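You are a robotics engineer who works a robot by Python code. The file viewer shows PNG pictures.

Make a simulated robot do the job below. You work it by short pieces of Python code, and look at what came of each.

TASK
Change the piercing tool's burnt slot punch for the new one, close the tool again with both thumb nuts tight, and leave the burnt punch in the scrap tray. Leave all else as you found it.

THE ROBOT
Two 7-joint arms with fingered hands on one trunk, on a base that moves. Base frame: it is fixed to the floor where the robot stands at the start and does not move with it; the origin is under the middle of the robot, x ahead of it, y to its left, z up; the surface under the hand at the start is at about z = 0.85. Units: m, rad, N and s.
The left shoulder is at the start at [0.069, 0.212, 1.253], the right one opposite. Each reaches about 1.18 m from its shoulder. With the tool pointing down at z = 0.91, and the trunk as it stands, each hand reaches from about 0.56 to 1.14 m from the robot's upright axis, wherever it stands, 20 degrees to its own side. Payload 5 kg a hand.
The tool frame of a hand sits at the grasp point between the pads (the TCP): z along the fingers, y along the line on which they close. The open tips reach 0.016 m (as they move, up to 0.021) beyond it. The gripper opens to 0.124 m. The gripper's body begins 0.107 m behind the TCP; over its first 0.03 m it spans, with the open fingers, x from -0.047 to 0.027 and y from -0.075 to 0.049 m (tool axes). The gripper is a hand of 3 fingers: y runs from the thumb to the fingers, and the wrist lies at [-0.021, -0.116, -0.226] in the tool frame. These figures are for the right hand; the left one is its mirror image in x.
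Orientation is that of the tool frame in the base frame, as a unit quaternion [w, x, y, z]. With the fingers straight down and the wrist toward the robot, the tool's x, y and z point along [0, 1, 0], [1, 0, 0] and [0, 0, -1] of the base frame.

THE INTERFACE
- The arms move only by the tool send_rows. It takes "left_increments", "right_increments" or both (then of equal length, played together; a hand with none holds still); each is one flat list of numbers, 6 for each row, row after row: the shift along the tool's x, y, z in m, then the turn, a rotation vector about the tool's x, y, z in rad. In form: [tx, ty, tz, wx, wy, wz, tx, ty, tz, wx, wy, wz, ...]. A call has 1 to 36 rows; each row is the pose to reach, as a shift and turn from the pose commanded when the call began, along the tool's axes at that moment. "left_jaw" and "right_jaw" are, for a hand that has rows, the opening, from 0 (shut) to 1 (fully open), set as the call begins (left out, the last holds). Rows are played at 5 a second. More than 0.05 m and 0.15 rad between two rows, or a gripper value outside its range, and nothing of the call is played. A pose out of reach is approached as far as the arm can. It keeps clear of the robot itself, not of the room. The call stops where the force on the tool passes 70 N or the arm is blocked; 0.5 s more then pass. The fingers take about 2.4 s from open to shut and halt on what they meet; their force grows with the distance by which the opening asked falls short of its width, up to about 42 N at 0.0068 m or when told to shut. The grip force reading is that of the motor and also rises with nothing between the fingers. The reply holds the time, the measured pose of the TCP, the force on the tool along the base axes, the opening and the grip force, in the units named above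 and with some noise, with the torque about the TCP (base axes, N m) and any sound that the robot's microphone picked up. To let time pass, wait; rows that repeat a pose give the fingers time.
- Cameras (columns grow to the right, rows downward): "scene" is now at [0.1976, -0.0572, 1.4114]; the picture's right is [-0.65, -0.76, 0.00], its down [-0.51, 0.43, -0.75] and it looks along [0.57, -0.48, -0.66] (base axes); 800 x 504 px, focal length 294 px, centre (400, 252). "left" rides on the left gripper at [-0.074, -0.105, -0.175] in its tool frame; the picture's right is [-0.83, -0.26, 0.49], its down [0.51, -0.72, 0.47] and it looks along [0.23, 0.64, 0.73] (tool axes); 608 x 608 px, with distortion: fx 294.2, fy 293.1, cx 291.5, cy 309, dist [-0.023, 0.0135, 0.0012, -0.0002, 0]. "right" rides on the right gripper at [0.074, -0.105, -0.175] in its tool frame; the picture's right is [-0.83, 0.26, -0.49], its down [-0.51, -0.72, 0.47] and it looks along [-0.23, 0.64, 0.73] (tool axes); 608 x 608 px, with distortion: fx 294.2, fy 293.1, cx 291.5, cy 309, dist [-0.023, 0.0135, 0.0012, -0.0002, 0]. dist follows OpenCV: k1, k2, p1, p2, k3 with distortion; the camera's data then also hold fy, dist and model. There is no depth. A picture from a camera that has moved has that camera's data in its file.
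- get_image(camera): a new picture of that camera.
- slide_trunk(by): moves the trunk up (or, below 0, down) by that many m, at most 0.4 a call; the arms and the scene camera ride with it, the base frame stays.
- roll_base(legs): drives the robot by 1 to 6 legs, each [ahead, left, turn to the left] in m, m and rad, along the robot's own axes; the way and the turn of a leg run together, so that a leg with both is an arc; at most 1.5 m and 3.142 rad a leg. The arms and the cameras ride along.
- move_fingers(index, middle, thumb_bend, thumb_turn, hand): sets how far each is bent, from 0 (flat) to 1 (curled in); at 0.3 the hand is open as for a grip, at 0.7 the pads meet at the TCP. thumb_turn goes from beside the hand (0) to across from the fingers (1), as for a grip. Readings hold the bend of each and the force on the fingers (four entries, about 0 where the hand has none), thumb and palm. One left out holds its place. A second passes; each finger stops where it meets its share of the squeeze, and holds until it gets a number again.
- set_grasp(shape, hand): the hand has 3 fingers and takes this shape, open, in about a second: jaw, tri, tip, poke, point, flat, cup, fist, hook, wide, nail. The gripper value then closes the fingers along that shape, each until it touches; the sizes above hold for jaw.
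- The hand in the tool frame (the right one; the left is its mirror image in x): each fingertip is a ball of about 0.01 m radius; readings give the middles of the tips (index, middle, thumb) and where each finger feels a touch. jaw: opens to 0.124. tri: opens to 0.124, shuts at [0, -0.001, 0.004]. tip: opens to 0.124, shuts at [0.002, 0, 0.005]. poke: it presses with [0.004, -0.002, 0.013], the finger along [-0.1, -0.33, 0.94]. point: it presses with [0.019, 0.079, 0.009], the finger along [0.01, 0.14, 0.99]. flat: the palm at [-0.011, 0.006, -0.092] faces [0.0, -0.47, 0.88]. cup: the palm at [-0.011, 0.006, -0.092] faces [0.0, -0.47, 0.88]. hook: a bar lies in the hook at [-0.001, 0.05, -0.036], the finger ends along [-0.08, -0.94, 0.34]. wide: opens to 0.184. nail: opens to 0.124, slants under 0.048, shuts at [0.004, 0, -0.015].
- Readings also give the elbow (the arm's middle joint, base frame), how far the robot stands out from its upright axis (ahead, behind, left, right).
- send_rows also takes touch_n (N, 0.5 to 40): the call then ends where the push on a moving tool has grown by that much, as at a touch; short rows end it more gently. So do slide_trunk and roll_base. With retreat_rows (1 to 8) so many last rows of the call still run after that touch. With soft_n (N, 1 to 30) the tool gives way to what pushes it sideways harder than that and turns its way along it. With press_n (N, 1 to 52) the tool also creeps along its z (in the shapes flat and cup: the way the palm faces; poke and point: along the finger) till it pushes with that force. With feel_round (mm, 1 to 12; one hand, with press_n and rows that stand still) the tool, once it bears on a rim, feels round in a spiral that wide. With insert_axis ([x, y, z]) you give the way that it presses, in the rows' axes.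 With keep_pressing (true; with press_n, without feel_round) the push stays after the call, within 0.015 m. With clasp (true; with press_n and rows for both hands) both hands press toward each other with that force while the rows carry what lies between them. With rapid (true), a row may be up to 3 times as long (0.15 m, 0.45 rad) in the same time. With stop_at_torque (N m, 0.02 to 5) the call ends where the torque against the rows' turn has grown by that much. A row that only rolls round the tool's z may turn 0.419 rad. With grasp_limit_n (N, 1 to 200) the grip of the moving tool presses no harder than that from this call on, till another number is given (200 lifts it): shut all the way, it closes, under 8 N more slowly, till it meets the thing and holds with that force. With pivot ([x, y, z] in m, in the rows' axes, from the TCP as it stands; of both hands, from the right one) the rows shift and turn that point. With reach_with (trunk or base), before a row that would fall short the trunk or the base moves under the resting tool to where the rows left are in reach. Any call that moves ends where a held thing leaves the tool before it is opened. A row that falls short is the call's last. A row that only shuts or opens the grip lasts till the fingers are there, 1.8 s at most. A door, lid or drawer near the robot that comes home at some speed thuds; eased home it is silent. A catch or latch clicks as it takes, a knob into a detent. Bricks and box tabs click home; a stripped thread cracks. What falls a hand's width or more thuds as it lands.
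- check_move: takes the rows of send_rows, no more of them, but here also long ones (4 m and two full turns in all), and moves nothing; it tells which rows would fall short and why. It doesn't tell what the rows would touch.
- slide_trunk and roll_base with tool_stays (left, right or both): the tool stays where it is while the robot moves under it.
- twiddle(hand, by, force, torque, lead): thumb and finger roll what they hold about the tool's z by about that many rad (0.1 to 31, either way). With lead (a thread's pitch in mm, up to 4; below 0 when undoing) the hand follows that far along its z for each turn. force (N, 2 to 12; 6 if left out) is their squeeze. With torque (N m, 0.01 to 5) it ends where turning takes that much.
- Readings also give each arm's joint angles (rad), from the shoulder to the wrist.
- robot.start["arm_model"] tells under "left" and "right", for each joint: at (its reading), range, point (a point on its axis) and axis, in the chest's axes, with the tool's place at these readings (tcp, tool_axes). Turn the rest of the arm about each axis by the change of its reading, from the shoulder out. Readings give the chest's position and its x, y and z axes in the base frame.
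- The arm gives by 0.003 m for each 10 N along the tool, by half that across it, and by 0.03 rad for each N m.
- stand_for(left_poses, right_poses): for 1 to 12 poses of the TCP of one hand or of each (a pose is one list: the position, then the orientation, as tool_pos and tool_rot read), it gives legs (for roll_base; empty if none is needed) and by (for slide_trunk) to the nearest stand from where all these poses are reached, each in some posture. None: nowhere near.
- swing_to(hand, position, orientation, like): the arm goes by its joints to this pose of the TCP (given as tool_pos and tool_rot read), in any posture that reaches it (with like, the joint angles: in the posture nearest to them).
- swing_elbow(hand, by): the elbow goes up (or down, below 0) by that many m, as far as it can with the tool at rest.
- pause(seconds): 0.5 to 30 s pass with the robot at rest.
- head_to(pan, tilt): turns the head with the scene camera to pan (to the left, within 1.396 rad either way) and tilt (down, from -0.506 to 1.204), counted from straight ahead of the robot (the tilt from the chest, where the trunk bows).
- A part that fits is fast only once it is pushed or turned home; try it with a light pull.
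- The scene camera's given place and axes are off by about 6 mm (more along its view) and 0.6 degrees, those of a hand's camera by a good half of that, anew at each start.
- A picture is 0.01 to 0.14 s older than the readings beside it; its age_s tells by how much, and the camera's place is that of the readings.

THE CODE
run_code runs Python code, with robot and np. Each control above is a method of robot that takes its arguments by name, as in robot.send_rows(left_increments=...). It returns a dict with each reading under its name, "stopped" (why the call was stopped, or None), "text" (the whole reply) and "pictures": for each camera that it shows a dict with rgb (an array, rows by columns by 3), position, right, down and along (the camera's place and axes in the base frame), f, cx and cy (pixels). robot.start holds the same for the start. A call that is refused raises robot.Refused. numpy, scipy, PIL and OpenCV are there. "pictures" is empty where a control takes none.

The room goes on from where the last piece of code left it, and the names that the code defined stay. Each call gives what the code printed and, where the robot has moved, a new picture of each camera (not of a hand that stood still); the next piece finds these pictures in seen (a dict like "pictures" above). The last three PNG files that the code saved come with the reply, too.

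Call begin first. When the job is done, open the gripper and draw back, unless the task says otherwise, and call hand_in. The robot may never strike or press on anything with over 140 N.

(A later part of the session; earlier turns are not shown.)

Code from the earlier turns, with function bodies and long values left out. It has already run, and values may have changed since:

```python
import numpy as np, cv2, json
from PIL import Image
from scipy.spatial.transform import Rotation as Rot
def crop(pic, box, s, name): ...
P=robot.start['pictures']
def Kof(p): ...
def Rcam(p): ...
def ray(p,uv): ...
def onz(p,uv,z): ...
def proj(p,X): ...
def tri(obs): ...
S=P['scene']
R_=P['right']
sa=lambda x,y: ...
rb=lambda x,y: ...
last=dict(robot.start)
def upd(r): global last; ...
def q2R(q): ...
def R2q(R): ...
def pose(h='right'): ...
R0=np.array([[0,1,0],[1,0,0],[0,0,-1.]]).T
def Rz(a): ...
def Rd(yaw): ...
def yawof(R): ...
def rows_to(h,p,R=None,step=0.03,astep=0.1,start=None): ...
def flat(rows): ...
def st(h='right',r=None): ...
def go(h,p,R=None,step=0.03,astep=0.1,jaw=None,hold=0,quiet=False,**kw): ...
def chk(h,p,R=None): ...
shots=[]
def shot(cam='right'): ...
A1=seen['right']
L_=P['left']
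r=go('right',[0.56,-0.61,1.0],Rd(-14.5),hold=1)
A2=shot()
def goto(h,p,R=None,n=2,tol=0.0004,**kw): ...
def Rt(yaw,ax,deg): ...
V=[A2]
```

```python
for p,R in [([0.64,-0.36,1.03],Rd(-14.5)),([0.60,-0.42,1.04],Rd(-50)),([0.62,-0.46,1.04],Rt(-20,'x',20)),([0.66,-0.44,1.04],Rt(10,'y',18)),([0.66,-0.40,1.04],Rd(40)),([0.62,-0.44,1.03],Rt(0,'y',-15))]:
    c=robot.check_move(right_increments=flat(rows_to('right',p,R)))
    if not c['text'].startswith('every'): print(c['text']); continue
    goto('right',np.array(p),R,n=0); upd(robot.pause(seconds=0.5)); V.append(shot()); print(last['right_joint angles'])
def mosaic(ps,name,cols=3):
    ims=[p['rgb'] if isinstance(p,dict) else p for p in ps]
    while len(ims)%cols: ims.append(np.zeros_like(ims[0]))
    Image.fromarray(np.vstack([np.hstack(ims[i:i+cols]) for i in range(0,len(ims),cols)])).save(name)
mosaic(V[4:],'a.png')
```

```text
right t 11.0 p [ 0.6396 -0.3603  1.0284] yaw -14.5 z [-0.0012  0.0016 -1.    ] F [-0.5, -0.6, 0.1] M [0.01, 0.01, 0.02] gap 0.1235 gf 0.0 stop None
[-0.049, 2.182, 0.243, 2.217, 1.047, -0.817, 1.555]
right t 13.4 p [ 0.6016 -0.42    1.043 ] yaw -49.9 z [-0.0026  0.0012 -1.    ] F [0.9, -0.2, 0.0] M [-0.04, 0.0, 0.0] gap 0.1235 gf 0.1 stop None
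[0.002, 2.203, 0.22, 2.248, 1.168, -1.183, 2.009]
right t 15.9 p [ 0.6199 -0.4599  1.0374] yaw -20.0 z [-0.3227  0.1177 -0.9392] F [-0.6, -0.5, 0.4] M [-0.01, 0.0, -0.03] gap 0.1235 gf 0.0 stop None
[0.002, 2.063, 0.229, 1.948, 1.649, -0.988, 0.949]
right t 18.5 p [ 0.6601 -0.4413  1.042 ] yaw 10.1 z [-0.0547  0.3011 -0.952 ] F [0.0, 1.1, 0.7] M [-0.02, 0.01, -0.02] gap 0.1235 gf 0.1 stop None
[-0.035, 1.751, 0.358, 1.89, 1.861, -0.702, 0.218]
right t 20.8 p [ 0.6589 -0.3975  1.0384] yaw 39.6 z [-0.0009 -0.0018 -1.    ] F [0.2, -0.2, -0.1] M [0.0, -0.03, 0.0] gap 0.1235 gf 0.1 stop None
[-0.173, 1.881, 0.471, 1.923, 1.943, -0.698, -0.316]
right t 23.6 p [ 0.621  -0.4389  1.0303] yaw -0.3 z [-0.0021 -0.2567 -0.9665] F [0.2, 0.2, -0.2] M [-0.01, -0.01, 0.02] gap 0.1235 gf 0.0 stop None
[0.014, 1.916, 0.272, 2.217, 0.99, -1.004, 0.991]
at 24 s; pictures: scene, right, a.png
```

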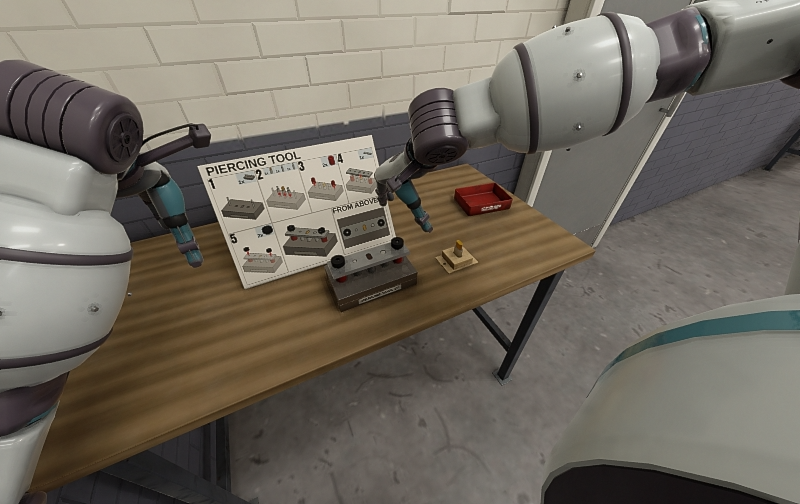

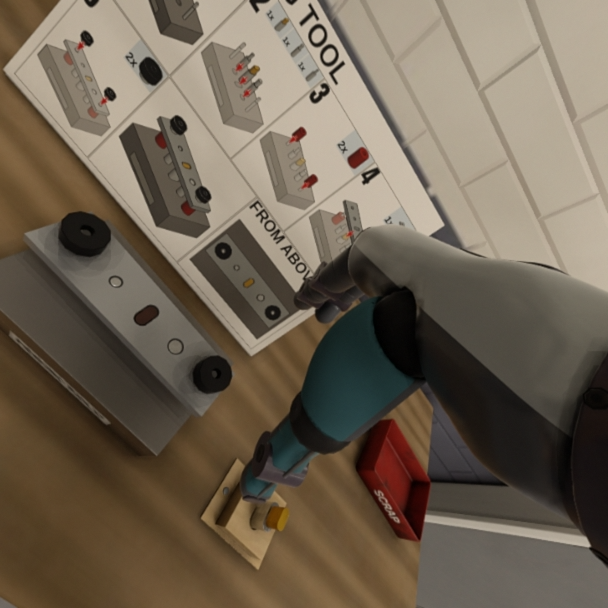

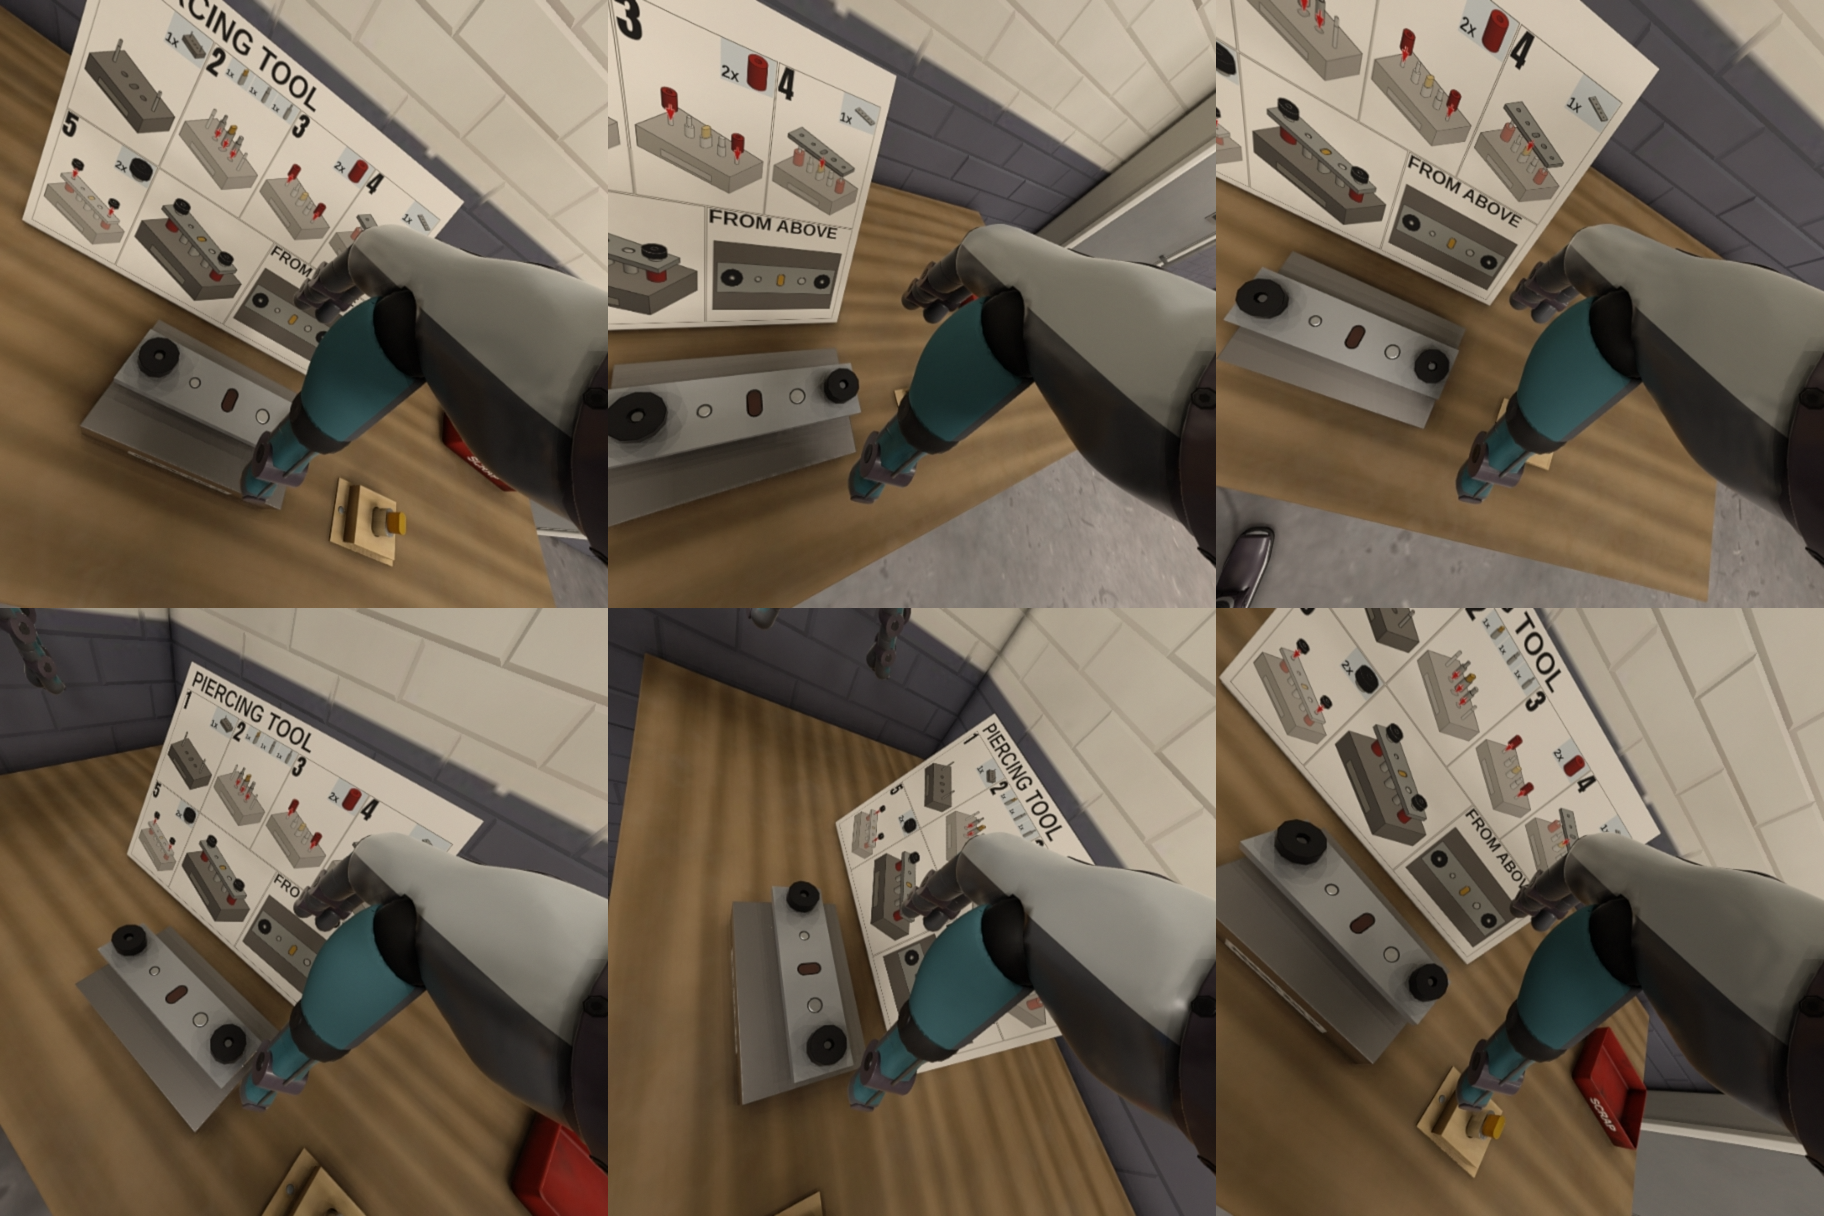

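```python
from scipy.optimize import least_squares
import time
t0=time.time()
for p in V[:3]:
    print(p['tR'].T@(p['position']-p['tp']), (p['tR'].T@Rcam(p)).T.ravel())
mask=np.full((608,608),255,np.uint8)
cv2.fillPoly(mask,[np.array([(285,300),(320,250),(365,215),(420,220),(608,280),(608,590),(480,480),(420,400),(320,480),(270,515),(230,500),(250,425),(290,385),(305,335)],np.int32)],0)
sift=cv2.SIFT_create(4000,contrastThreshold=0.02)
def feats(p):
    g=cv2.cvtColor(p['rgb'],cv2.COLOR_RGB2GRAY)
    g2=cv2.resize(g,None,fx=2,fy=2,interpolation=cv2.INTER_CUBIC)
    k,d=sift.detectAndCompute(g2,cv2.resize(mask,None,fx=2,fy=2,interpolation=cv2.INTER_NEAREST))
    return (np.array([x.pt for x in k])-0.25+0.5)/2-0.5,d
def nrm(p,uv): return cv2.undistortPoints(np.array(uv,float).reshape(-1,1,2),Kof(p),np.array(p.get('dist',np.zeros(5)),float))[:,0]
F=[feats(p) for p in V]
N=[np.c_[nrm(p,f[0]),np.ones(len(f[0]))] for p,f in zip(V,F)]
bf=cv2.BFMatcher()
M=[]
for i in range(len(V)):
    for j in range(i+1,len(V)):
        m=[(a.queryIdx,a.trainIdx) for a,b in bf.knnMatch(F[i][1],F[j][1],k=2) if a.distance<0.7*b.distance]
        if len(m)<8: continue
        m=np.array(m); a=N[i][m[:,0]]@Rcam(V[i]).T; b=N[j][m[:,1]]@Rcam(V[j]).T
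        t=V[j]['position']-V[i]['position']; n=np.cross(t,a); n/=np.linalg.norm(n,axis=1)[:,None]
        e=(n*b).sum(1)/np.linalg.norm(b,axis=1)*294
        ok=abs(e)<8
        M.append((i,j,m[ok]))
print([(i,j,len(m)) for i,j,m in M],time.time()-t0)
def campose(p,x,d=None):
    Rc=Rcam(p); pos=np.array(p['position'])+Rc@x[:3]; R=Rc@Rot.from_rotvec(x[3:6]).as_matrix()
    if d is not None: pos=pos+d[:3]; R=Rot.from_rotvec(d[3:]).as_matrix()@R
    return pos,R
def epi(x):
    cp=[campose(p,x[:6],x[6+6*k:12+6*k] if len(x)>6 else None) for k,p in enumerate(V)]
    out=[]
    for i,j,m in M:
        a=N[i][m[:,0]]@cp[i][1].T; b=N[j][m[:,1]]@cp[j][1].T
        t=cp[j][0]-cp[i][0]; n=np.cross(t,a); n/=np.linalg.norm(n,axis=1)[:,None]
        out.append((n*b).sum(1)/np.linalg.norm(b,axis=1)*294)
    return np.concatenate(out)
print('before',np.median(abs(epi(np.zeros(6)))))
s=least_squares(epi,np.zeros(6),loss='cauchy',f_scale=0.4,x_scale=0.003)
print(s.x,np.median(abs(s.fun)))
```

```text
[ 0.0724 -0.1047 -0.1755] [-0.8315  0.261  -0.4903 -0.5053 -0.722   0.4724 -0.2308  0.6406  0.7324]
[ 0.0722 -0.1048 -0.1739] [-0.8296  0.2612 -0.4935 -0.5073 -0.7217  0.471  -0.2332  0.6412  0.7312]
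[ 0.0724 -0.1056 -0.1737] [-0.8299  0.2615 -0.4929 -0.5069 -0.7224  0.4703 -0.2331  0.6401  0.7321]
[(0, 1, 156), (0, 2, 248), (0, 3, 148), (0, 4, 46), (0, 5, 209), (0, 6, 177), (0, 7, 45), (0, 8, 19), (0, 9, 100), (1, 2, 293), (1, 3, 305), (1, 4, 223), (1, 5, 174), (1, 6, 174), (1, 7, 319), (1, 8, 149), (1, 9, 270), (2, 3, 392), (2, 4, 221), (2, 5, 314), (2, 6, 344), (2, 7, 124), (2, 8, 23), (2, 9, 285), (3, 4, 408), (3, 5, 223), (3, 6, 238), (3, 7, 181), (3, 8, 38), (3, 9, 454), (4, 5, 87), (4, 6, 105), (4, 7, 275), (4, 8, 112), (4, 9, 452), (5, 6, 277), (5, 7, 73), (5, 8, 7), (5, 9, 146), (6, 7, 105), (6, 8, 22), (6, 9, 146), (7, 8, 277), (7, 9, 192), (8, 9, 44)] 13.187693119049072
before 0.547434972259716
[ 0.0023  0.0002 -0.0043  0.0078 -0.0022 -0.0009] 0.3478221626963922
at 24 s; pictures: none, as the robot has not moved
```

```python
for p in V:
    print(p['tR'].T@(p['position']-p['tp']), Rot.from_matrix((p['tR'].T@Rcam(p))).as_rotvec(), p['age_s'])
e0=epi(s.x); k=0; M2=[]
rng=np.random.default_rng(0)
for i,j,m in M:
    e=e0[k:k+len(m)]; k+=len(m); mm=m[abs(e)<2.0]
    if len(mm)>120: mm=mm[rng.choice(len(mm),120,replace=False)]
    M2.append((i,j,mm))
M=M2
def res(x):
    e=epi(x)/0.3
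    e=np.sign(e)*np.sqrt(np.log1p(e*e))*0.5
    d=x[6:].reshape(-1,6)/np.array([.0004]*3+[.001]*3)
    return np.r_[e,d.ravel(),x[:3]/0.004,x[3:6]/0.006]
s2=least_squares(res,np.r_[s.x,np.zeros(6*len(V))],x_scale=0.002,max_nfev=25)
print(s2.x[:6],np.median(abs(epi(s2.x)))); print(s2.x[6:].reshape(-1,6))
print('sd',np.sqrt(np.diag(np.linalg.inv(s2.jac.T@s2.jac)))[:6])
```

```text
[ 0.0724 -0.1047 -0.1755] [-0.5526  0.853   2.5182] 0.025
[ 0.0722 -0.1048 -0.1739] [-0.557   0.8524  2.516 ] 0.045
[ 0.0724 -0.1056 -0.1737] [-0.5563  0.8509  2.5168] 0.023
[ 0.0731 -0.1051 -0.1736] [-0.5552  0.8517  2.5144] 0.051
[ 0.0723 -0.1044 -0.175 ] [-0.5519  0.8526  2.5163] 0.047
[ 0.0717 -0.1039 -0.1732] [-0.5569  0.8524  2.5159] 0.023
[ 0.0727 -0.1059 -0.1745] [-0.5515  0.8506  2.5177] 0.033
[ 0.0727 -0.1072 -0.1741] [-0.5532  0.8511  2.5164] 0.043
[ 0.0745 -0.1054 -0.1735] [-0.5553  0.8533  2.5154] 0.037
[ 0.0716 -0.1072 -0.1744] [-0.5546  0.8542  2.5145] 0.023
[ 0.0024 -0.0003 -0.0033  0.0053 -0.0003  0.0016] 0.14051835841900287
[[-0.0004 -0.     -0.0001  0.0006  0.0007 -0.0001]
 [-0.0001  0.0002  0.0002  0.0009 -0.0001  0.0011]
 [-0.0001 -0.0001 -0.0001 -0.0003 -0.0001 -0.0007]
 [-0.0003 -0.0001  0.0003  0.0013 -0.0005 -0.0008]
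 [-0.0003 -0.0003 -0.0001 -0.0012  0.0009  0.0003]
 [ 0.0003  0.0004  0.0002  0.0005 -0.001   0.0002]
 [ 0.0003 -0.0004 -0.     -0.0015 -0.0004  0.0006]
 [ 0.0004  0.0005 -0.0001 -0.0005 -0.0001  0.0001]
 [-0.     -0.0001  0.      0.0002 -0.0003 -0.0005]
 [ 0.0002 -0.     -0.0003 -0.0001  0.0006  0.0002]]
sd [0.0006 0.0006 0.0008 0.0011 0.0011 0.0013]
at 24 s; pictures: none, as the robot has not moved
```

```python
for i in range(4):
    r=upd(robot.pause(seconds=0.5)); p=shot()
    print(r['right_tool_pos'],r['right_tool_rot'],p['position'],p['along'],p['tR'].T@(p['position']-p['tp']))
XC=s2.x[:6].copy()
def fix(p,d=None,x=None):
    pos,R=campose(p,XC if x is None else x,d); q=dict(p); q['position']=pos; q['right'],q['down'],q['along']=R.T; return q
W=[fix(p,s2.x[6+6*k:12+6*k]) for k,p in enumerate(V)]
pts={'small':[(1,(351,232)),(2,(92,558)),(3,(481,756))],'slot':[(1,(406,308)),(2,(231,630)),(3,(633,834))],'big':[(1,(463,386)),(2,(362,697)),(3,(776,907))],
'nutR':[(1,(538,433)),(2,(506,736)),(3,(955,958))],'nutL':[(1,(296,98)),(3,(307,618))],
'plFR':[(1,(482,553)),(2,(507,885))],'plFL':[(1,(181,108)),(3,(104,711))],'plBR':[(1,(627,500)),(2,(604,724))],
'bFR':[(1,(372,667)),(2,(436,1034))],'bBR':[(1,(671,549)),(2,(624,711)),(3,(999,873))],'bFRb':[(1,(365,721)),(2,(414,1055))]}
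cv={1:lambda x,y:(x/3-.5,100+y/3-.5),2:lambda x,y:(x/3-.5,100+y/3-.5),3:lambda x,y:(x/3.6-.5,130+y/3.6-.5)}
G={}
for n,o in pts.items():
    G[n],e=tri([(W[i],cv[i](*u)) for i,u in o]); print(n,G[n],np.round(e,4))
```

```text
[0.6213, -0.4386, 1.0303] [0.091, 0.703, 0.699, -0.092] [ 0.5149 -0.324   1.1805] [ 0.6395 -0.4144 -0.6476] [ 0.0716 -0.1072 -0.1744]
[0.6213, -0.4387, 1.0304] [0.091, 0.703, 0.699, -0.092] [ 0.5148 -0.324   1.1805] [ 0.6395 -0.4144 -0.6475] [ 0.0717 -0.1073 -0.1743]
[0.6212, -0.4387, 1.0303] [0.091, 0.703, 0.699, -0.092] [ 0.5148 -0.324   1.1805] [ 0.6395 -0.4144 -0.6476] [ 0.0717 -0.1072 -0.1744]
[0.6212, -0.4387, 1.0303] [0.091, 0.703, 0.699, -0.092] [ 0.5148 -0.324   1.1805] [ 0.6395 -0.4144 -0.6476] [ 0.0717 -0.1072 -0.1744]
small [ 0.6471 -0.3102  0.9378] [0.0001 0.0001 0.0001]
slot [ 0.6379 -0.3449  0.938 ] [0.0001 0.0001 0.    ]
big [ 0.6288 -0.3797  0.9384] [0.0002 0.0001 0.0002]
nutR [ 0.619  -0.4167  0.959 ] [0.0003 0.0002 0.0004]
nutL [ 0.6565 -0.2738  0.9592] [0.0001 0.0001]
plFR [ 0.5881 -0.4301  0.9357] [0.0001 0.0001]
plFL [ 0.6369 -0.2476  0.9389] [0. 0.]
plBR [ 0.6398 -0.4438  0.9386] [0.0003 0.0003]
bFR [ 0.5551 -0.4266  0.8963] [0.0002 0.0002]
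bBR [ 0.6701 -0.4566  0.8949] [0.0004 0.0011 0.0007]
bFRb [ 0.555  -0.4259  0.8527] [0.0008 0.0008]
at 26 s; pictures: scene
```

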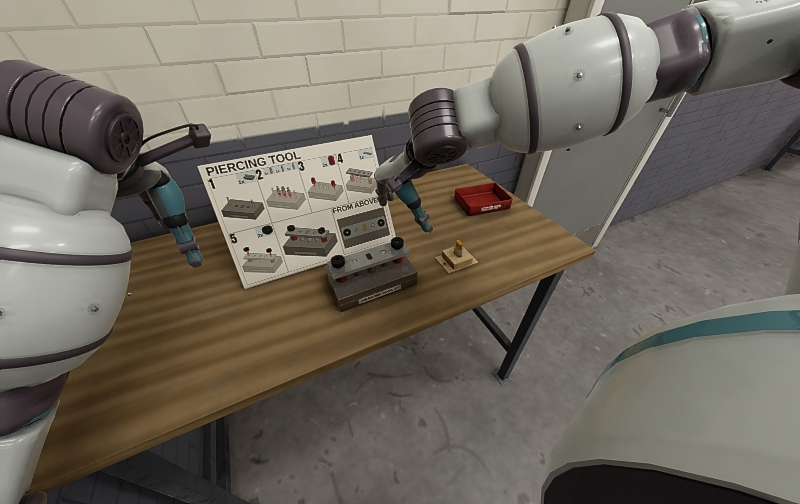

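```python
Rm=Rot.from_matrix([p['tR'].T@Rcam(p) for p in V]).mean().as_matrix()
pm=np.array([0.074,-0.105,-0.175])
print(Rm.T)
def truepose(p):
    R=Rcam(p)@Rm.T; return np.array(p['position'])-R@pm,R
for p in V:
    t,R=truepose(p); print(p['tp'],(t-p['tp'])*1000,np.degrees(Rot.from_matrix(R@p['tR'].T).as_rotvec()))
goto('right',np.array([0.60,-0.44,1.02]),Rd(-14.7),n=1)
r=upd(robot.set_grasp(shape='tip',hand='right')); print(r['right_fingertips'],r['right_finger_gap'],r['right_bend'])
def jaw(h,gap,n=2,**kw):
    r=upd(robot.send_rows(**{h+'_increments':[0.]*6*n,h+'_jaw':float(np.clip(gap/0.124,0,1))},**kw)); st(h); print(r[h+'_fingertips'],r[h+'_finger forces']); return r
def draw(p,X,box,s,name,circ=None,im=None):
    im=cv2.resize(np.ascontiguousarray(p['rgb'][box[1]:box[3],box[0]:box[2]]),None,fx=s,fy=s,interpolation=cv2.INTER_CUBIC)
    for Xs in X:
        uv=(proj(p,Xs)-np.array(box[:2])+0.5)*s-0.5
        if len(uv)==1: cv2.drawMarker(im,tuple(np.round(uv[0]).astype(int).tolist()),(0,255,0),cv2.MARKER_CROSS,12,1)
        else: cv2.polylines(im,[np.round(uv*16).astype(np.int32)],True,(0,255,0),1,cv2.LINE_AA,4)
    if name: Image.fromarray(im).save(name)
    return im
def ball(p,c,r):
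    v=c-p['position']; v/=np.linalg.norm(v); a=np.cross(v,[0,0,1.]);a/=np.linalg.norm(a); b=np.cross(v,a)
    t=np.linspace(0,2*np.pi,40)[:,None]; return c+r*(np.cos(t)*a+np.sin(t)*b)
def tips(p):
    t,R=truepose(p); q=fix(p)
    return [ball(q,t+R@np.array(f),0.01) for f in last['right_fingertips']]
jaw('right',0.045); p=shot(); draw(fix(p),tips(p),(220,290,380,450),6,'a.png')
jaw('right',0.012); p=shot(); draw(fix(p),tips(p),(220,290,380,450),6,'b.png')
```

```text
[[-0.8302  0.2621 -0.4921]
 [-0.5072 -0.7215  0.4713]
 [-0.2315  0.6408  0.7319]]
[ 0.5591 -0.6055  1.0001] [-0.0781 -1.3464  0.3538] [ 0.1144 -0.0369 -0.0694]
[ 0.5679 -0.5621  1.0021] [ 0.8477 -2.0138 -0.9868] [-0.0756 -0.0556 -0.0482]
[ 0.602  -0.4997  1.012 ] [-1.2515 -1.6259 -1.2524] [-0.0572  0.0507 -0.0631]
[ 0.6282 -0.4191  0.9979] [-0.2758 -0.9098 -1.3379] [-0.0677  0.0248  0.0766]
[ 0.6398 -0.3602  1.0285] [ 0.2345 -1.433  -0.2053] [ 0.096  -0.012   0.0494]
[ 0.6016 -0.4201  1.043 ] [-1.3009 -2.572  -1.5893] [-0.082  0.046 -0.044]
[ 0.6201 -0.4604  1.0377] [-1.6946 -0.4516 -0.4005] [ 0.1349  0.0603 -0.0433]
[ 0.6599 -0.4415  1.042 ] [-2.1908 -1.2155 -1.3217] [0.0232 0.0545 0.0379]
[ 0.6593 -0.4003  1.0378] [-0.479   0.2042 -1.395 ] [ 0.0112 -0.0627  0.014 ]
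[ 0.6213 -0.4386  1.0303] [-1.8242 -2.3232  0.156 ] [-0.0168 -0.0666  0.0884]
right t 28.4 p [ 0.5986 -0.4398  1.0185] yaw -14.6 z [ 0.0012 -0.0016 -1.    ] F [1.0, 0.4, 1.0] M [0.0, -0.01, -0.01] gap 0.1235 gf 0.1 stop None
[[-0.0007, 0.0702, 0.0029], [-0.0147, -0.004, -0.0505], [0.0001, -0.0721, 0.0016]] 0.1166 [0.31, 0.9, 0.3, 0.97]
right t 31.2 p [ 0.5986 -0.4396  1.0186] yaw -14.6 z [ 0.0012 -0.0016 -1.    ] F [-1.0, -0.2, 0.4] M [-0.02, 0.02, 0.0] gap 0.046 gf 0.0 stop None
[[0.0015, 0.0315, 0.0046], [-0.0124, -0.0041, -0.057], [-0.0001, -0.0335, 0.0023]] [0.1, 0.1, 0.0, 0.0, 0.0, 0.0]
right t 33.2 p [ 0.5986 -0.4396  1.0186] yaw -14.6 z [ 0.0012 -0.0016 -1.    ] F [-0.5, 0.2, 0.4] M [-0.03, 0.02, -0.01] gap 0.0122 gf 0.0 stop None
[[0.0028, 0.0139, 0.0059], [-0.0124, -0.0041, -0.057], [0.0, -0.0156, 0.0035]] [0.1, 0.0, 0.0, 0.0, 0.0, 0.0]
at 33 s; pictures: scene, right, a.png, b.png
```

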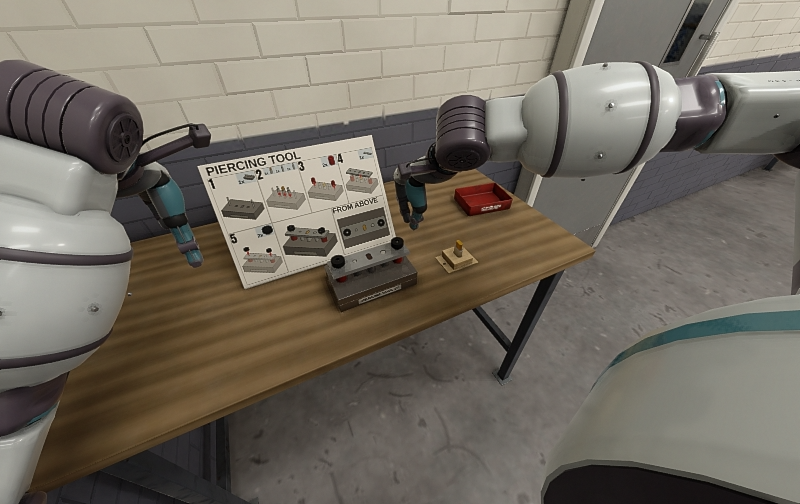

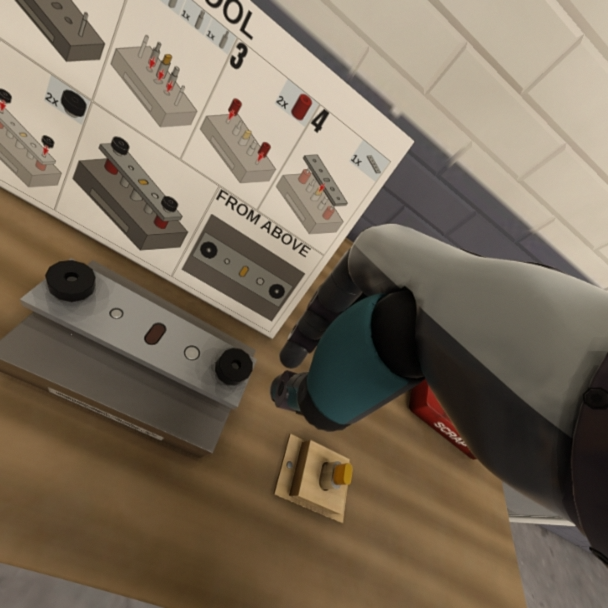

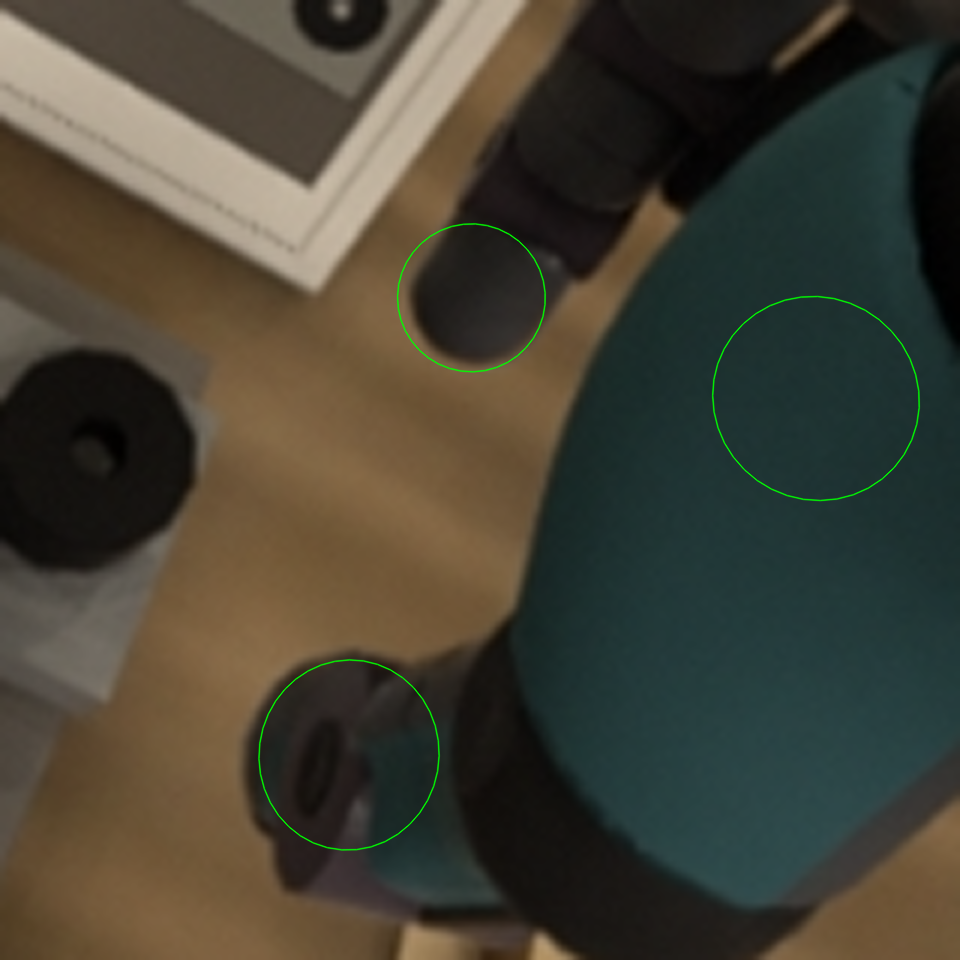

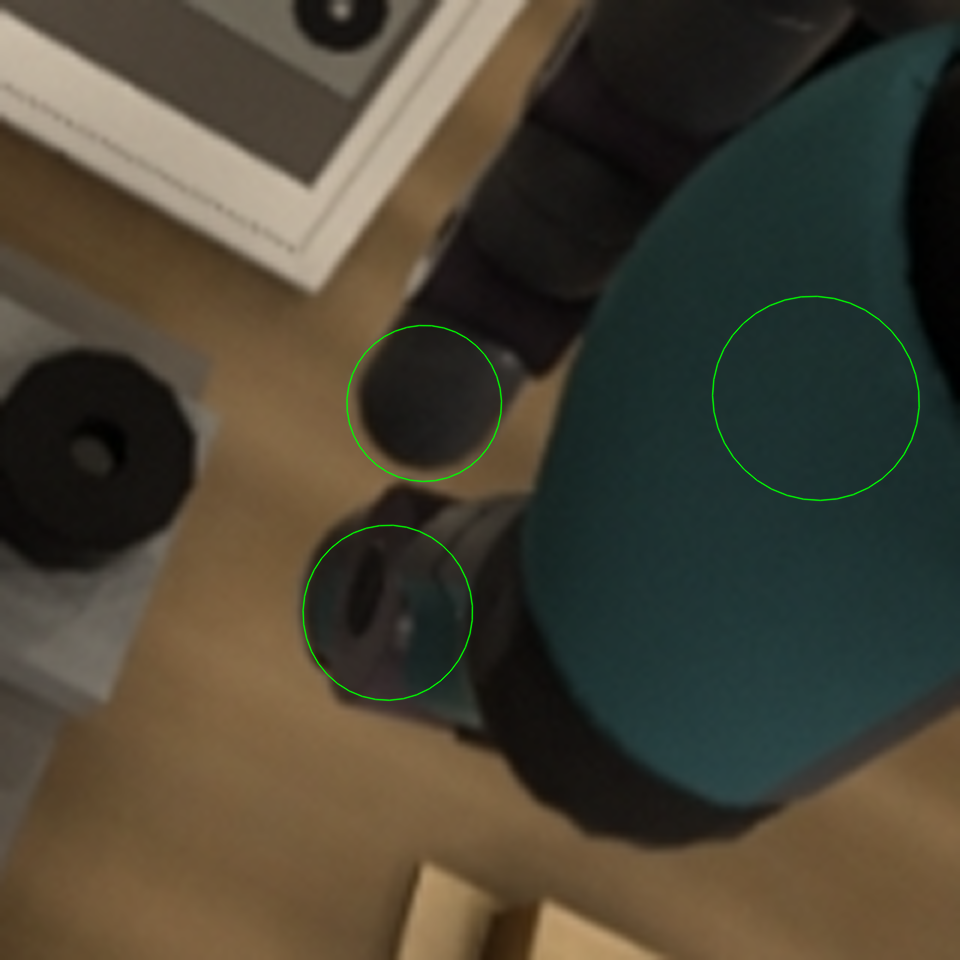

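```python
YAW=-14.7
U=Rz(YAW)@np.array([0,-1.,0]); Vv=Rz(YAW)@np.array([1.,0,0]); Z=np.array([0,0,1.])
O=np.array([0.6379,-0.3450,0.])
def D(u,v,z): return O+u*U+v*Vv+z*Z
def toD(X): d=np.array(X)-O; return np.array([d@U,d@Vv,d[2]])
for n in G: print(n,toD(G[n]))
c=chk('left',D(0,0,1.0),Rd(YAW))
c=chk('left',D(0,0,0.935),Rd(YAW))
r=robot.stand_for(left_poses=[list(D(0,0,0.935))+R2q(Rd(YAW)),list(D(0,0,1.02))+R2q(Rd(YAW)),list(D(-0.3,0,1.02))+R2q(Rd(YAW))],right_poses=[list(D(0.074,0,0.95))+R2q(Rd(YAW)),list(D(-0.074,0,0.95))+R2q(Rd(YAW)),[0.665,-0.785,0.9]+R2q(Rd(YAW))])
print(r['text'])
def ortho(p,z,u0,u1,v0,v1,res=0.0002):
    us=np.arange(u0,u1,res); vs=np.arange(v1,v0,-res)
    uu,vv=np.meshgrid(us,vs); X=O+uu.reshape(-1,1)*U+vv.reshape(-1,1)*Vv+z*Z
    c=(X-p['position'])@Rcam(p); x=c[:,0]/c[:,2]; y=c[:,1]/c[:,2]; k=p.get('dist',np.zeros(5)); r2=x*x+y*y
    f=1+k[0]*r2+k[1]*r2*r2
    xd=x*f+2*k[2]*x*y+k[3]*(r2+2*x*x); yd=y*f+k[2]*(r2+2*y*y)+2*k[3]*x*y
    mx=(p['f']*xd+p['cx']).reshape(uu.shape).astype(np.float32); my=(p.get('fy',p['f'])*yd+p['cy']).reshape(uu.shape).astype(np.float32)
    return cv2.remap(p['rgb'],mx,my,cv2.INTER_CUBIC)
def gam(im,g=0.6): return (255*(im/255.)**g).astype(np.uint8)
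Image.fromarray(gam(np.vstack([ortho(W[k],0.938,-0.11,0.11,-0.04,0.04) for k in (3,6,8)]))).save('a.png')
Image.fromarray(gam(np.vstack([ortho(W[k],0.959,-0.11,0.11,-0.04,0.04) for k in (3,6,8)]))).save('b.png')
```

```text
small [-0.036   0.      0.9378]
slot [-0.0001  0.      0.938 ]
big [0.0359 0.     0.9384]
nutR [ 0.0742 -0.      0.959 ]
nutL [-0.0736 -0.0001  0.9592]
plFR [ 0.0949 -0.0266  0.9357]
plFL [-0.094  -0.0257  0.9389]
plBR [0.0951 0.0269 0.9386]
bFR [ 0.0999 -0.0594  0.8963]
bBR [0.0998 0.0594 0.8949]
bFRb [ 0.0993 -0.0596  0.8527]
left hand would fall short: row 9 (row 9: the arm would meet the other arm; short by 0.003 m and 0.0 rad; the last pose is in reach with the trunk moved by 0.05 m; with reach_with the robot looks for a place from which the rows are in reach)
left fingertips at the last pose, as now bent (base frame): [[0.705, -0.373, 0.996], [0.712, -0.349, 0.995], [0.569, -0.328, 0.998]]
every row is in reach
left fingertips at the last pose, as now bent (base frame): [[0.705, -0.373, 0.931], [0.712, -0.349, 0.93], [0.569, -0.328, 0.933]]
legs: [[0.0, -0.075, 0.0]]
by: 0.0
at 33 s; pictures: scene, a.png, b.png
```

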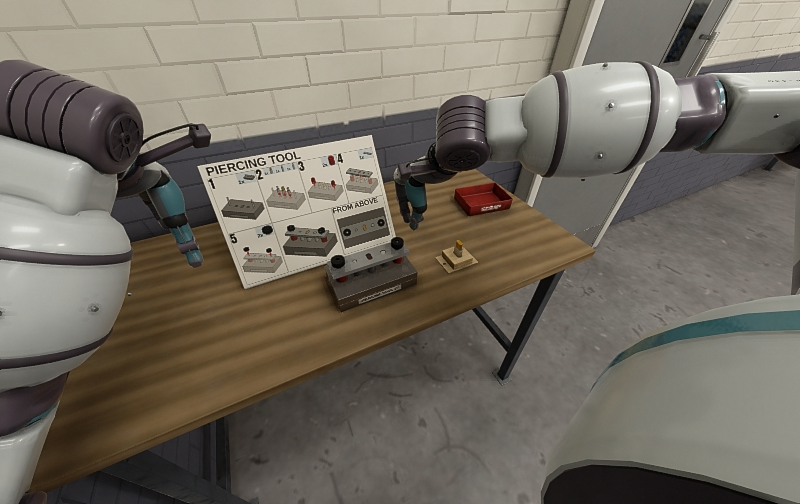

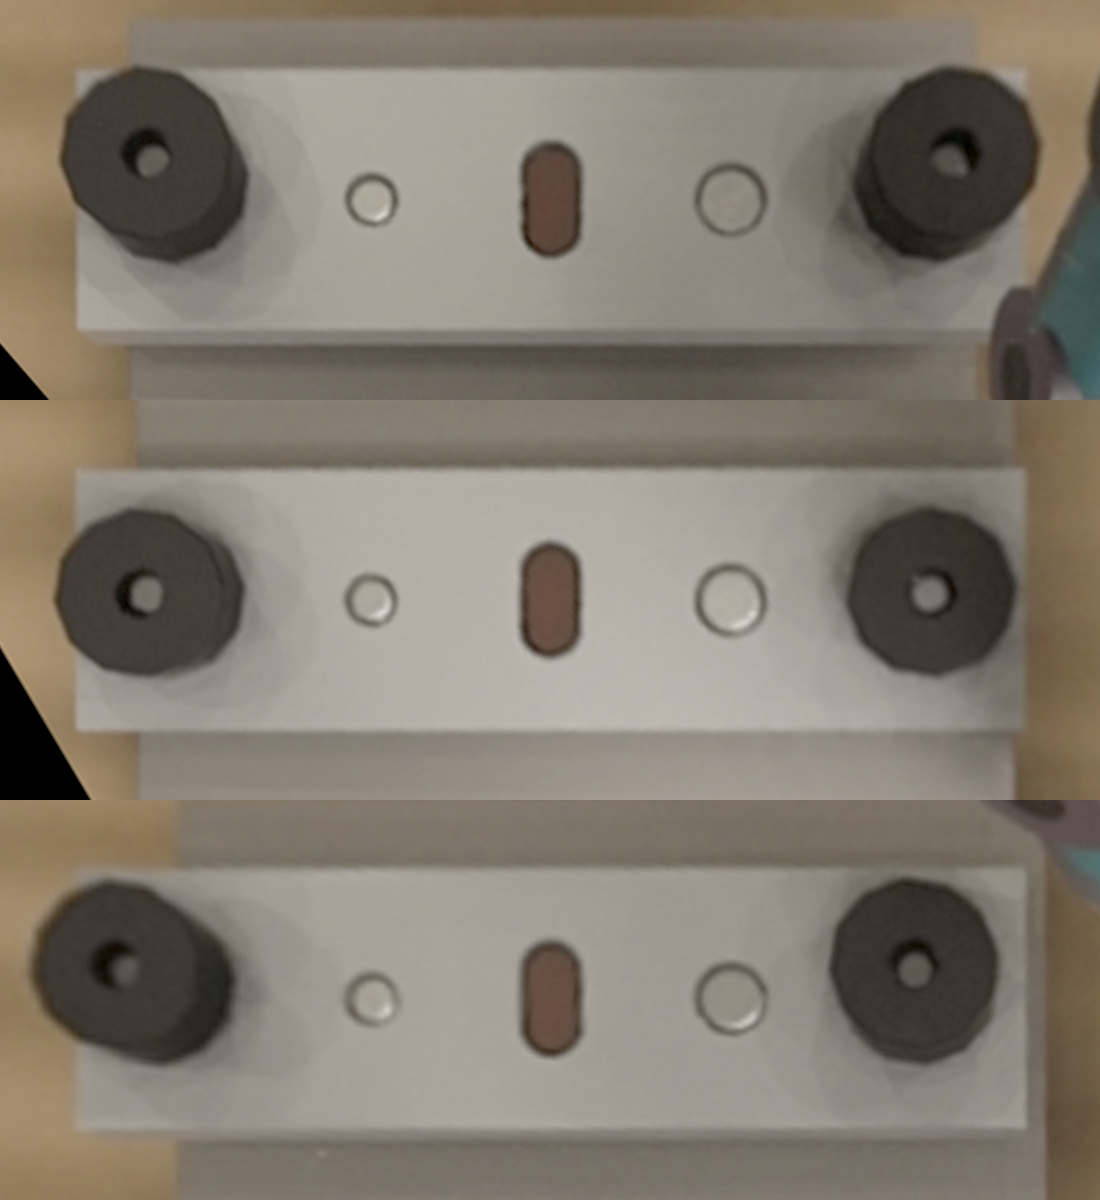

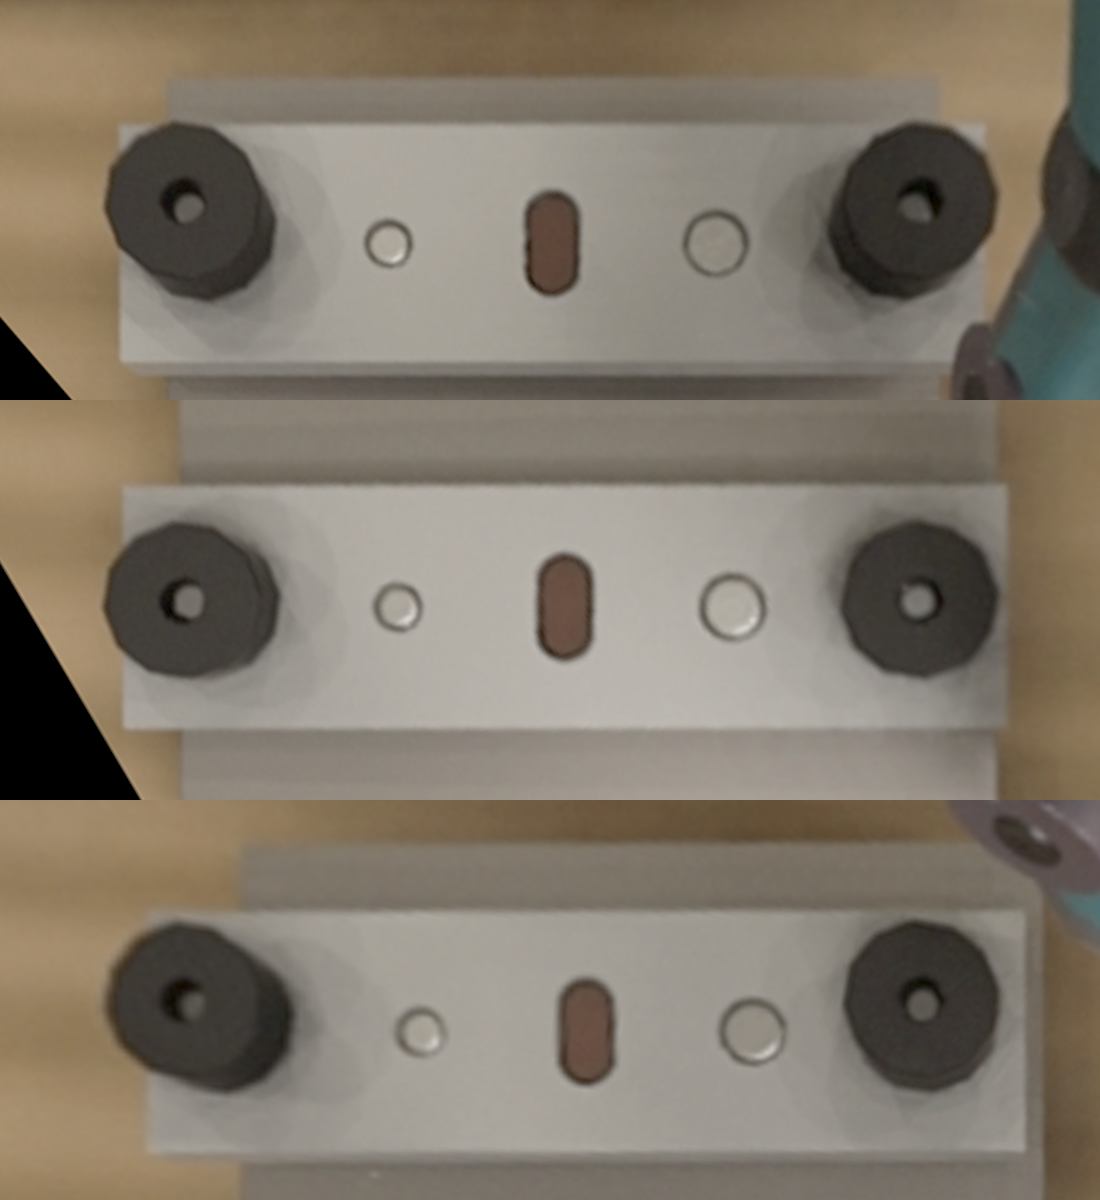

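```python
RL=Rd(YAW-55)@Rot.from_euler('x',-30,degrees=True).as_matrix()
print(RL[:,2])
pL=D(-0.20,-0.03,0.93)
c=chk('left',pL+0.08*Z,RL)
c=chk('left',pL,RL)
```

```text
[ 0.1735 -0.4689 -0.866 ]
every row is in reach
left fingertips at the last pose, as now bent (base frame): [[0.674, -0.207, 1.042], [0.698, -0.2, 1.042], [0.639, -0.087, 0.972]]
every row is in reach
left fingertips at the last pose, as now bent (base frame): [[0.674, -0.207, 0.962], [0.698, -0.2, 0.962], [0.639, -0.087, 0.892]]
at 33 s; pictures: scene
```

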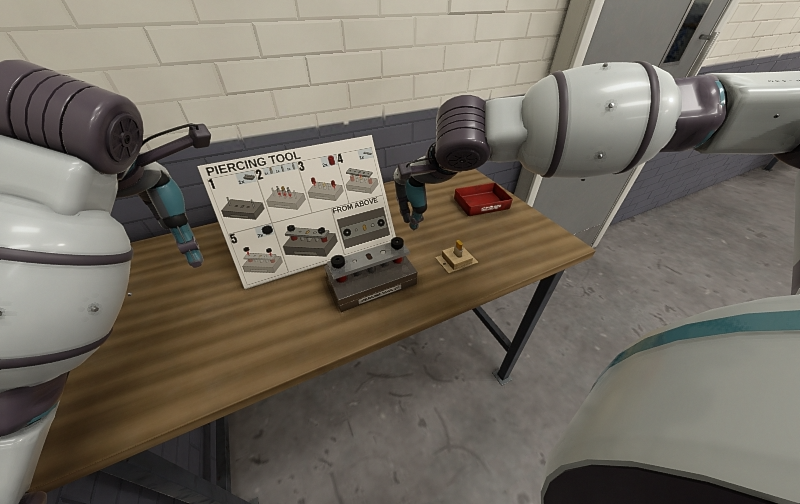

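```python
go('left',pL+0.08*Z,RL,jaw=0.1,hold=2); upd(robot.pause(seconds=0.5)); LV=[shot('left')]
go('left',D(-0.19,-0.03,0.90),RL,hold=1); upd(robot.pause(seconds=0.5)); LV.append(shot('left'))
print(last['left_joint angles'],last['left_elbow'])
crop(LV[-1],(280,180,520,380),5,'a.png')
```

```text
left t 34.3 p [ 0.7397 -0.0527  1.0803] yaw -6.7 z [ 0.0523 -0.0257 -0.9983] F [-0.1, -0.4, -0.2] M [0.01, -0.01, 0.0] gap 0.0716 gf 0.1 stop stopped in row 3 (left hand): the arm was blocked (forearm on something outside); the commanded pose is now the measured one
left t 36.6 p [ 0.7327 -0.061   1.0711] yaw -10.4 z [ 0.0698 -0.0433 -0.9966] F [-0.3, -0.3, -0.1] M [0.03, 0.0, 0.0] gap 0.0079 gf 39.6 stop stopped in row 3 (left hand): the arm was blocked; the commanded pose is now the measured one
[1.367, 0.187, -0.686, 1.929, 0.398, -1.852, 0.689] [0.4583, 0.2789, 0.9853]
at 37 s; hardest press of base, trunk or arm so far: 36 N; pictures: scene, left, a.png
```

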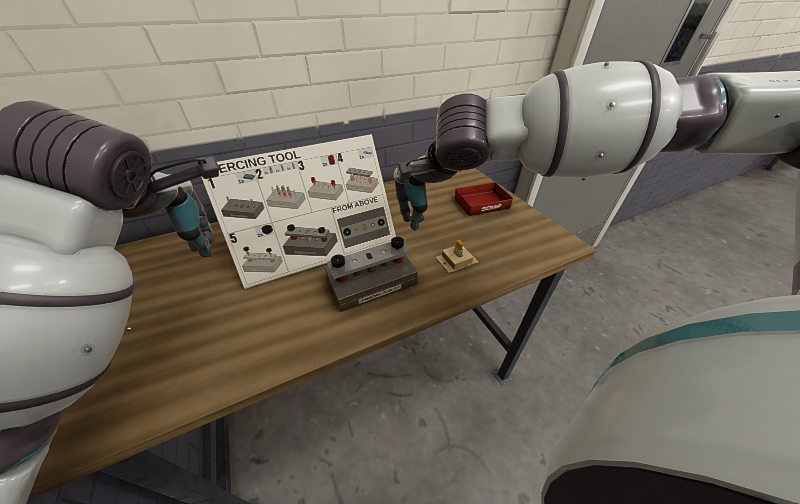

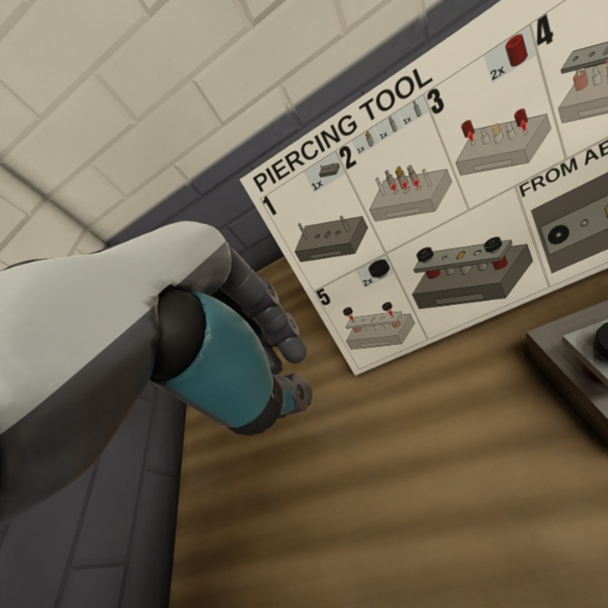

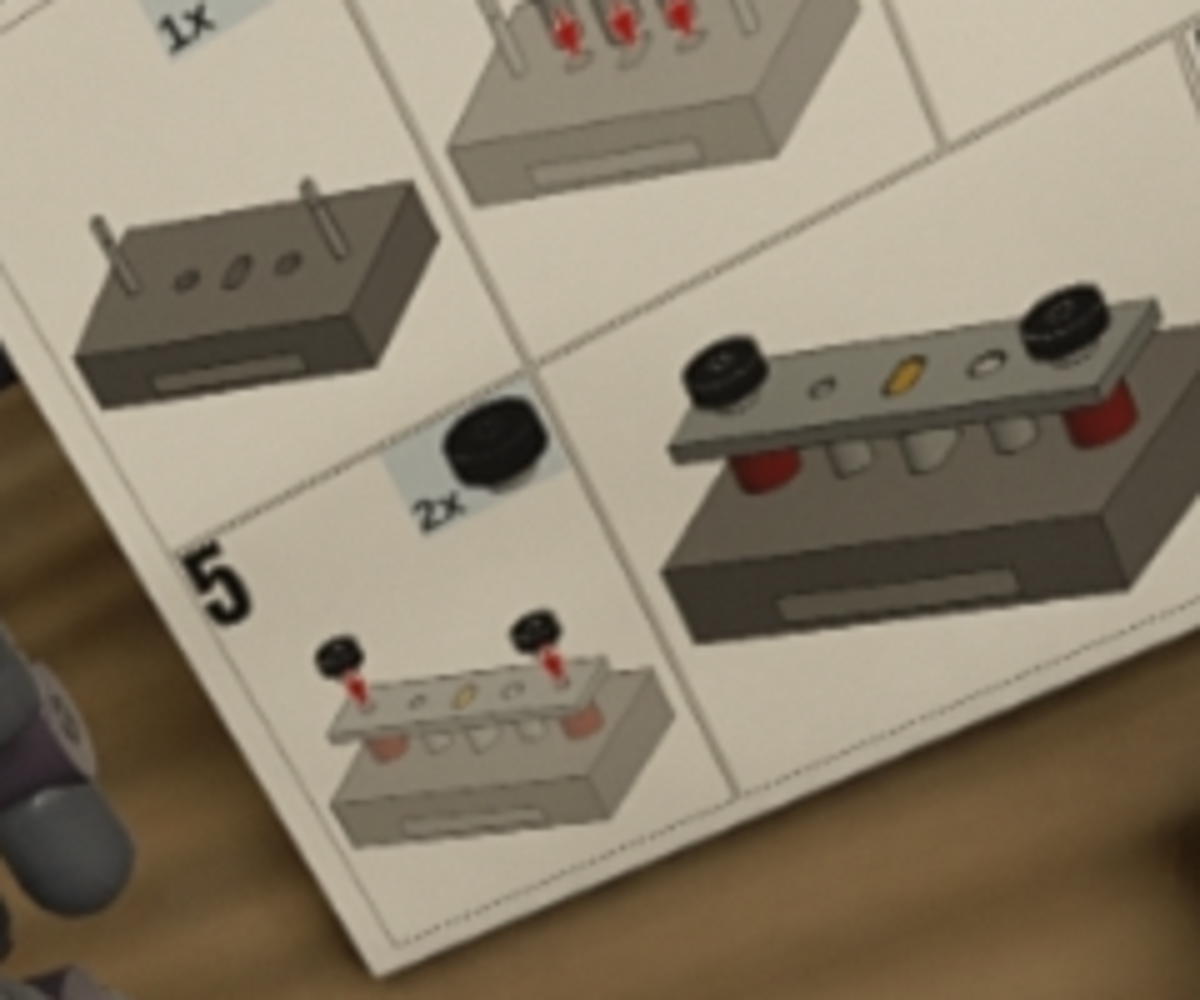

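```python
r=upd(robot.head_to(pan=0.55,tilt=0.6)); print(r['text'])
p=shot('scene'); crop(p,(0,0,800,504),1.8,'a.png')
r=upd(robot.head_to(pan=0.3,tilt=1.0)); 
```

```text
time_s: 38.9
left_tool_pos: [0.734, -0.0608, 1.0711]
left_tool_rot: [0.039, 0.768, 0.639, 0.013]
left_ft_force: [-0.6, 0.3, -0.5]
left_moment: [-0.02, 0.0, 0.02]
left_finger_gap: 0.0116
left_finger_force: 0.1
left_shape: jaw
left_bend: [0.67, 0.67, 0.67, 1.0]
left_finger forces: [0.0, 0.1, 0.1, 0.1, 0.1, 0.0]
left_fingertips: [[-0.0071, 0.0158, 0.0047], [0.0149, 0.015, 0.0041], [0.0, -0.0169, 0.0038]]
left_joint angles: [1.367, 0.187, -0.686, 1.929, 0.398, -1.852, 0.689]
left_elbow: [0.4583, 0.2789, 0.9853]
right_tool_pos: [0.5987, -0.4395, 1.0188]
right_tool_rot: [0.001, 0.791, 0.611, 0.0]
right_ft_force: [0.1, -0.7, 0.2]
right_moment: [-0.02, 0.0, -0.01]
right_finger_gap: 0.0112
right_finger_force: 0.0
right_shape: tip
right_bend: [0.65, 0.93, 0.66, 1.0]
right_finger forces: [0.0, 0.0, 0.1, 0.0, 0.0, 0.0]
right_fingertips: [[0.0011, 0.0161, 0.005], [-0.0124, -0.0041, -0.057], [-0.0004, -0.0167, 0.0039]]
right_joint angles: [0.136, 1.695, 0.236, 2.238, 1.023, -1.096, 1.138]
right_elbow: [0.1239, -0.6828, 1.3032]
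trunk travel left (down, up): [-0.446, 0.118]
robot x, y, heading: [-0.0001, 0.0002, 0.001]
stands out: [0.801, 0.26, 0.36, 0.772]
chest position: [0.0504, 0.001, 1.2602]
chest axes: [[0.898, 0.0, -0.4399], [0.0, 1.0, 0.0], [0.4399, 0.0, 0.898]]
head pan, tilt: [0.548, 0.602]
hardest press of base, trunk or arm so far: 36 N
stops so far: 2
at 40 s; hardest press of base, trunk or arm so far: 36 N; pictures: scene, a.png
```

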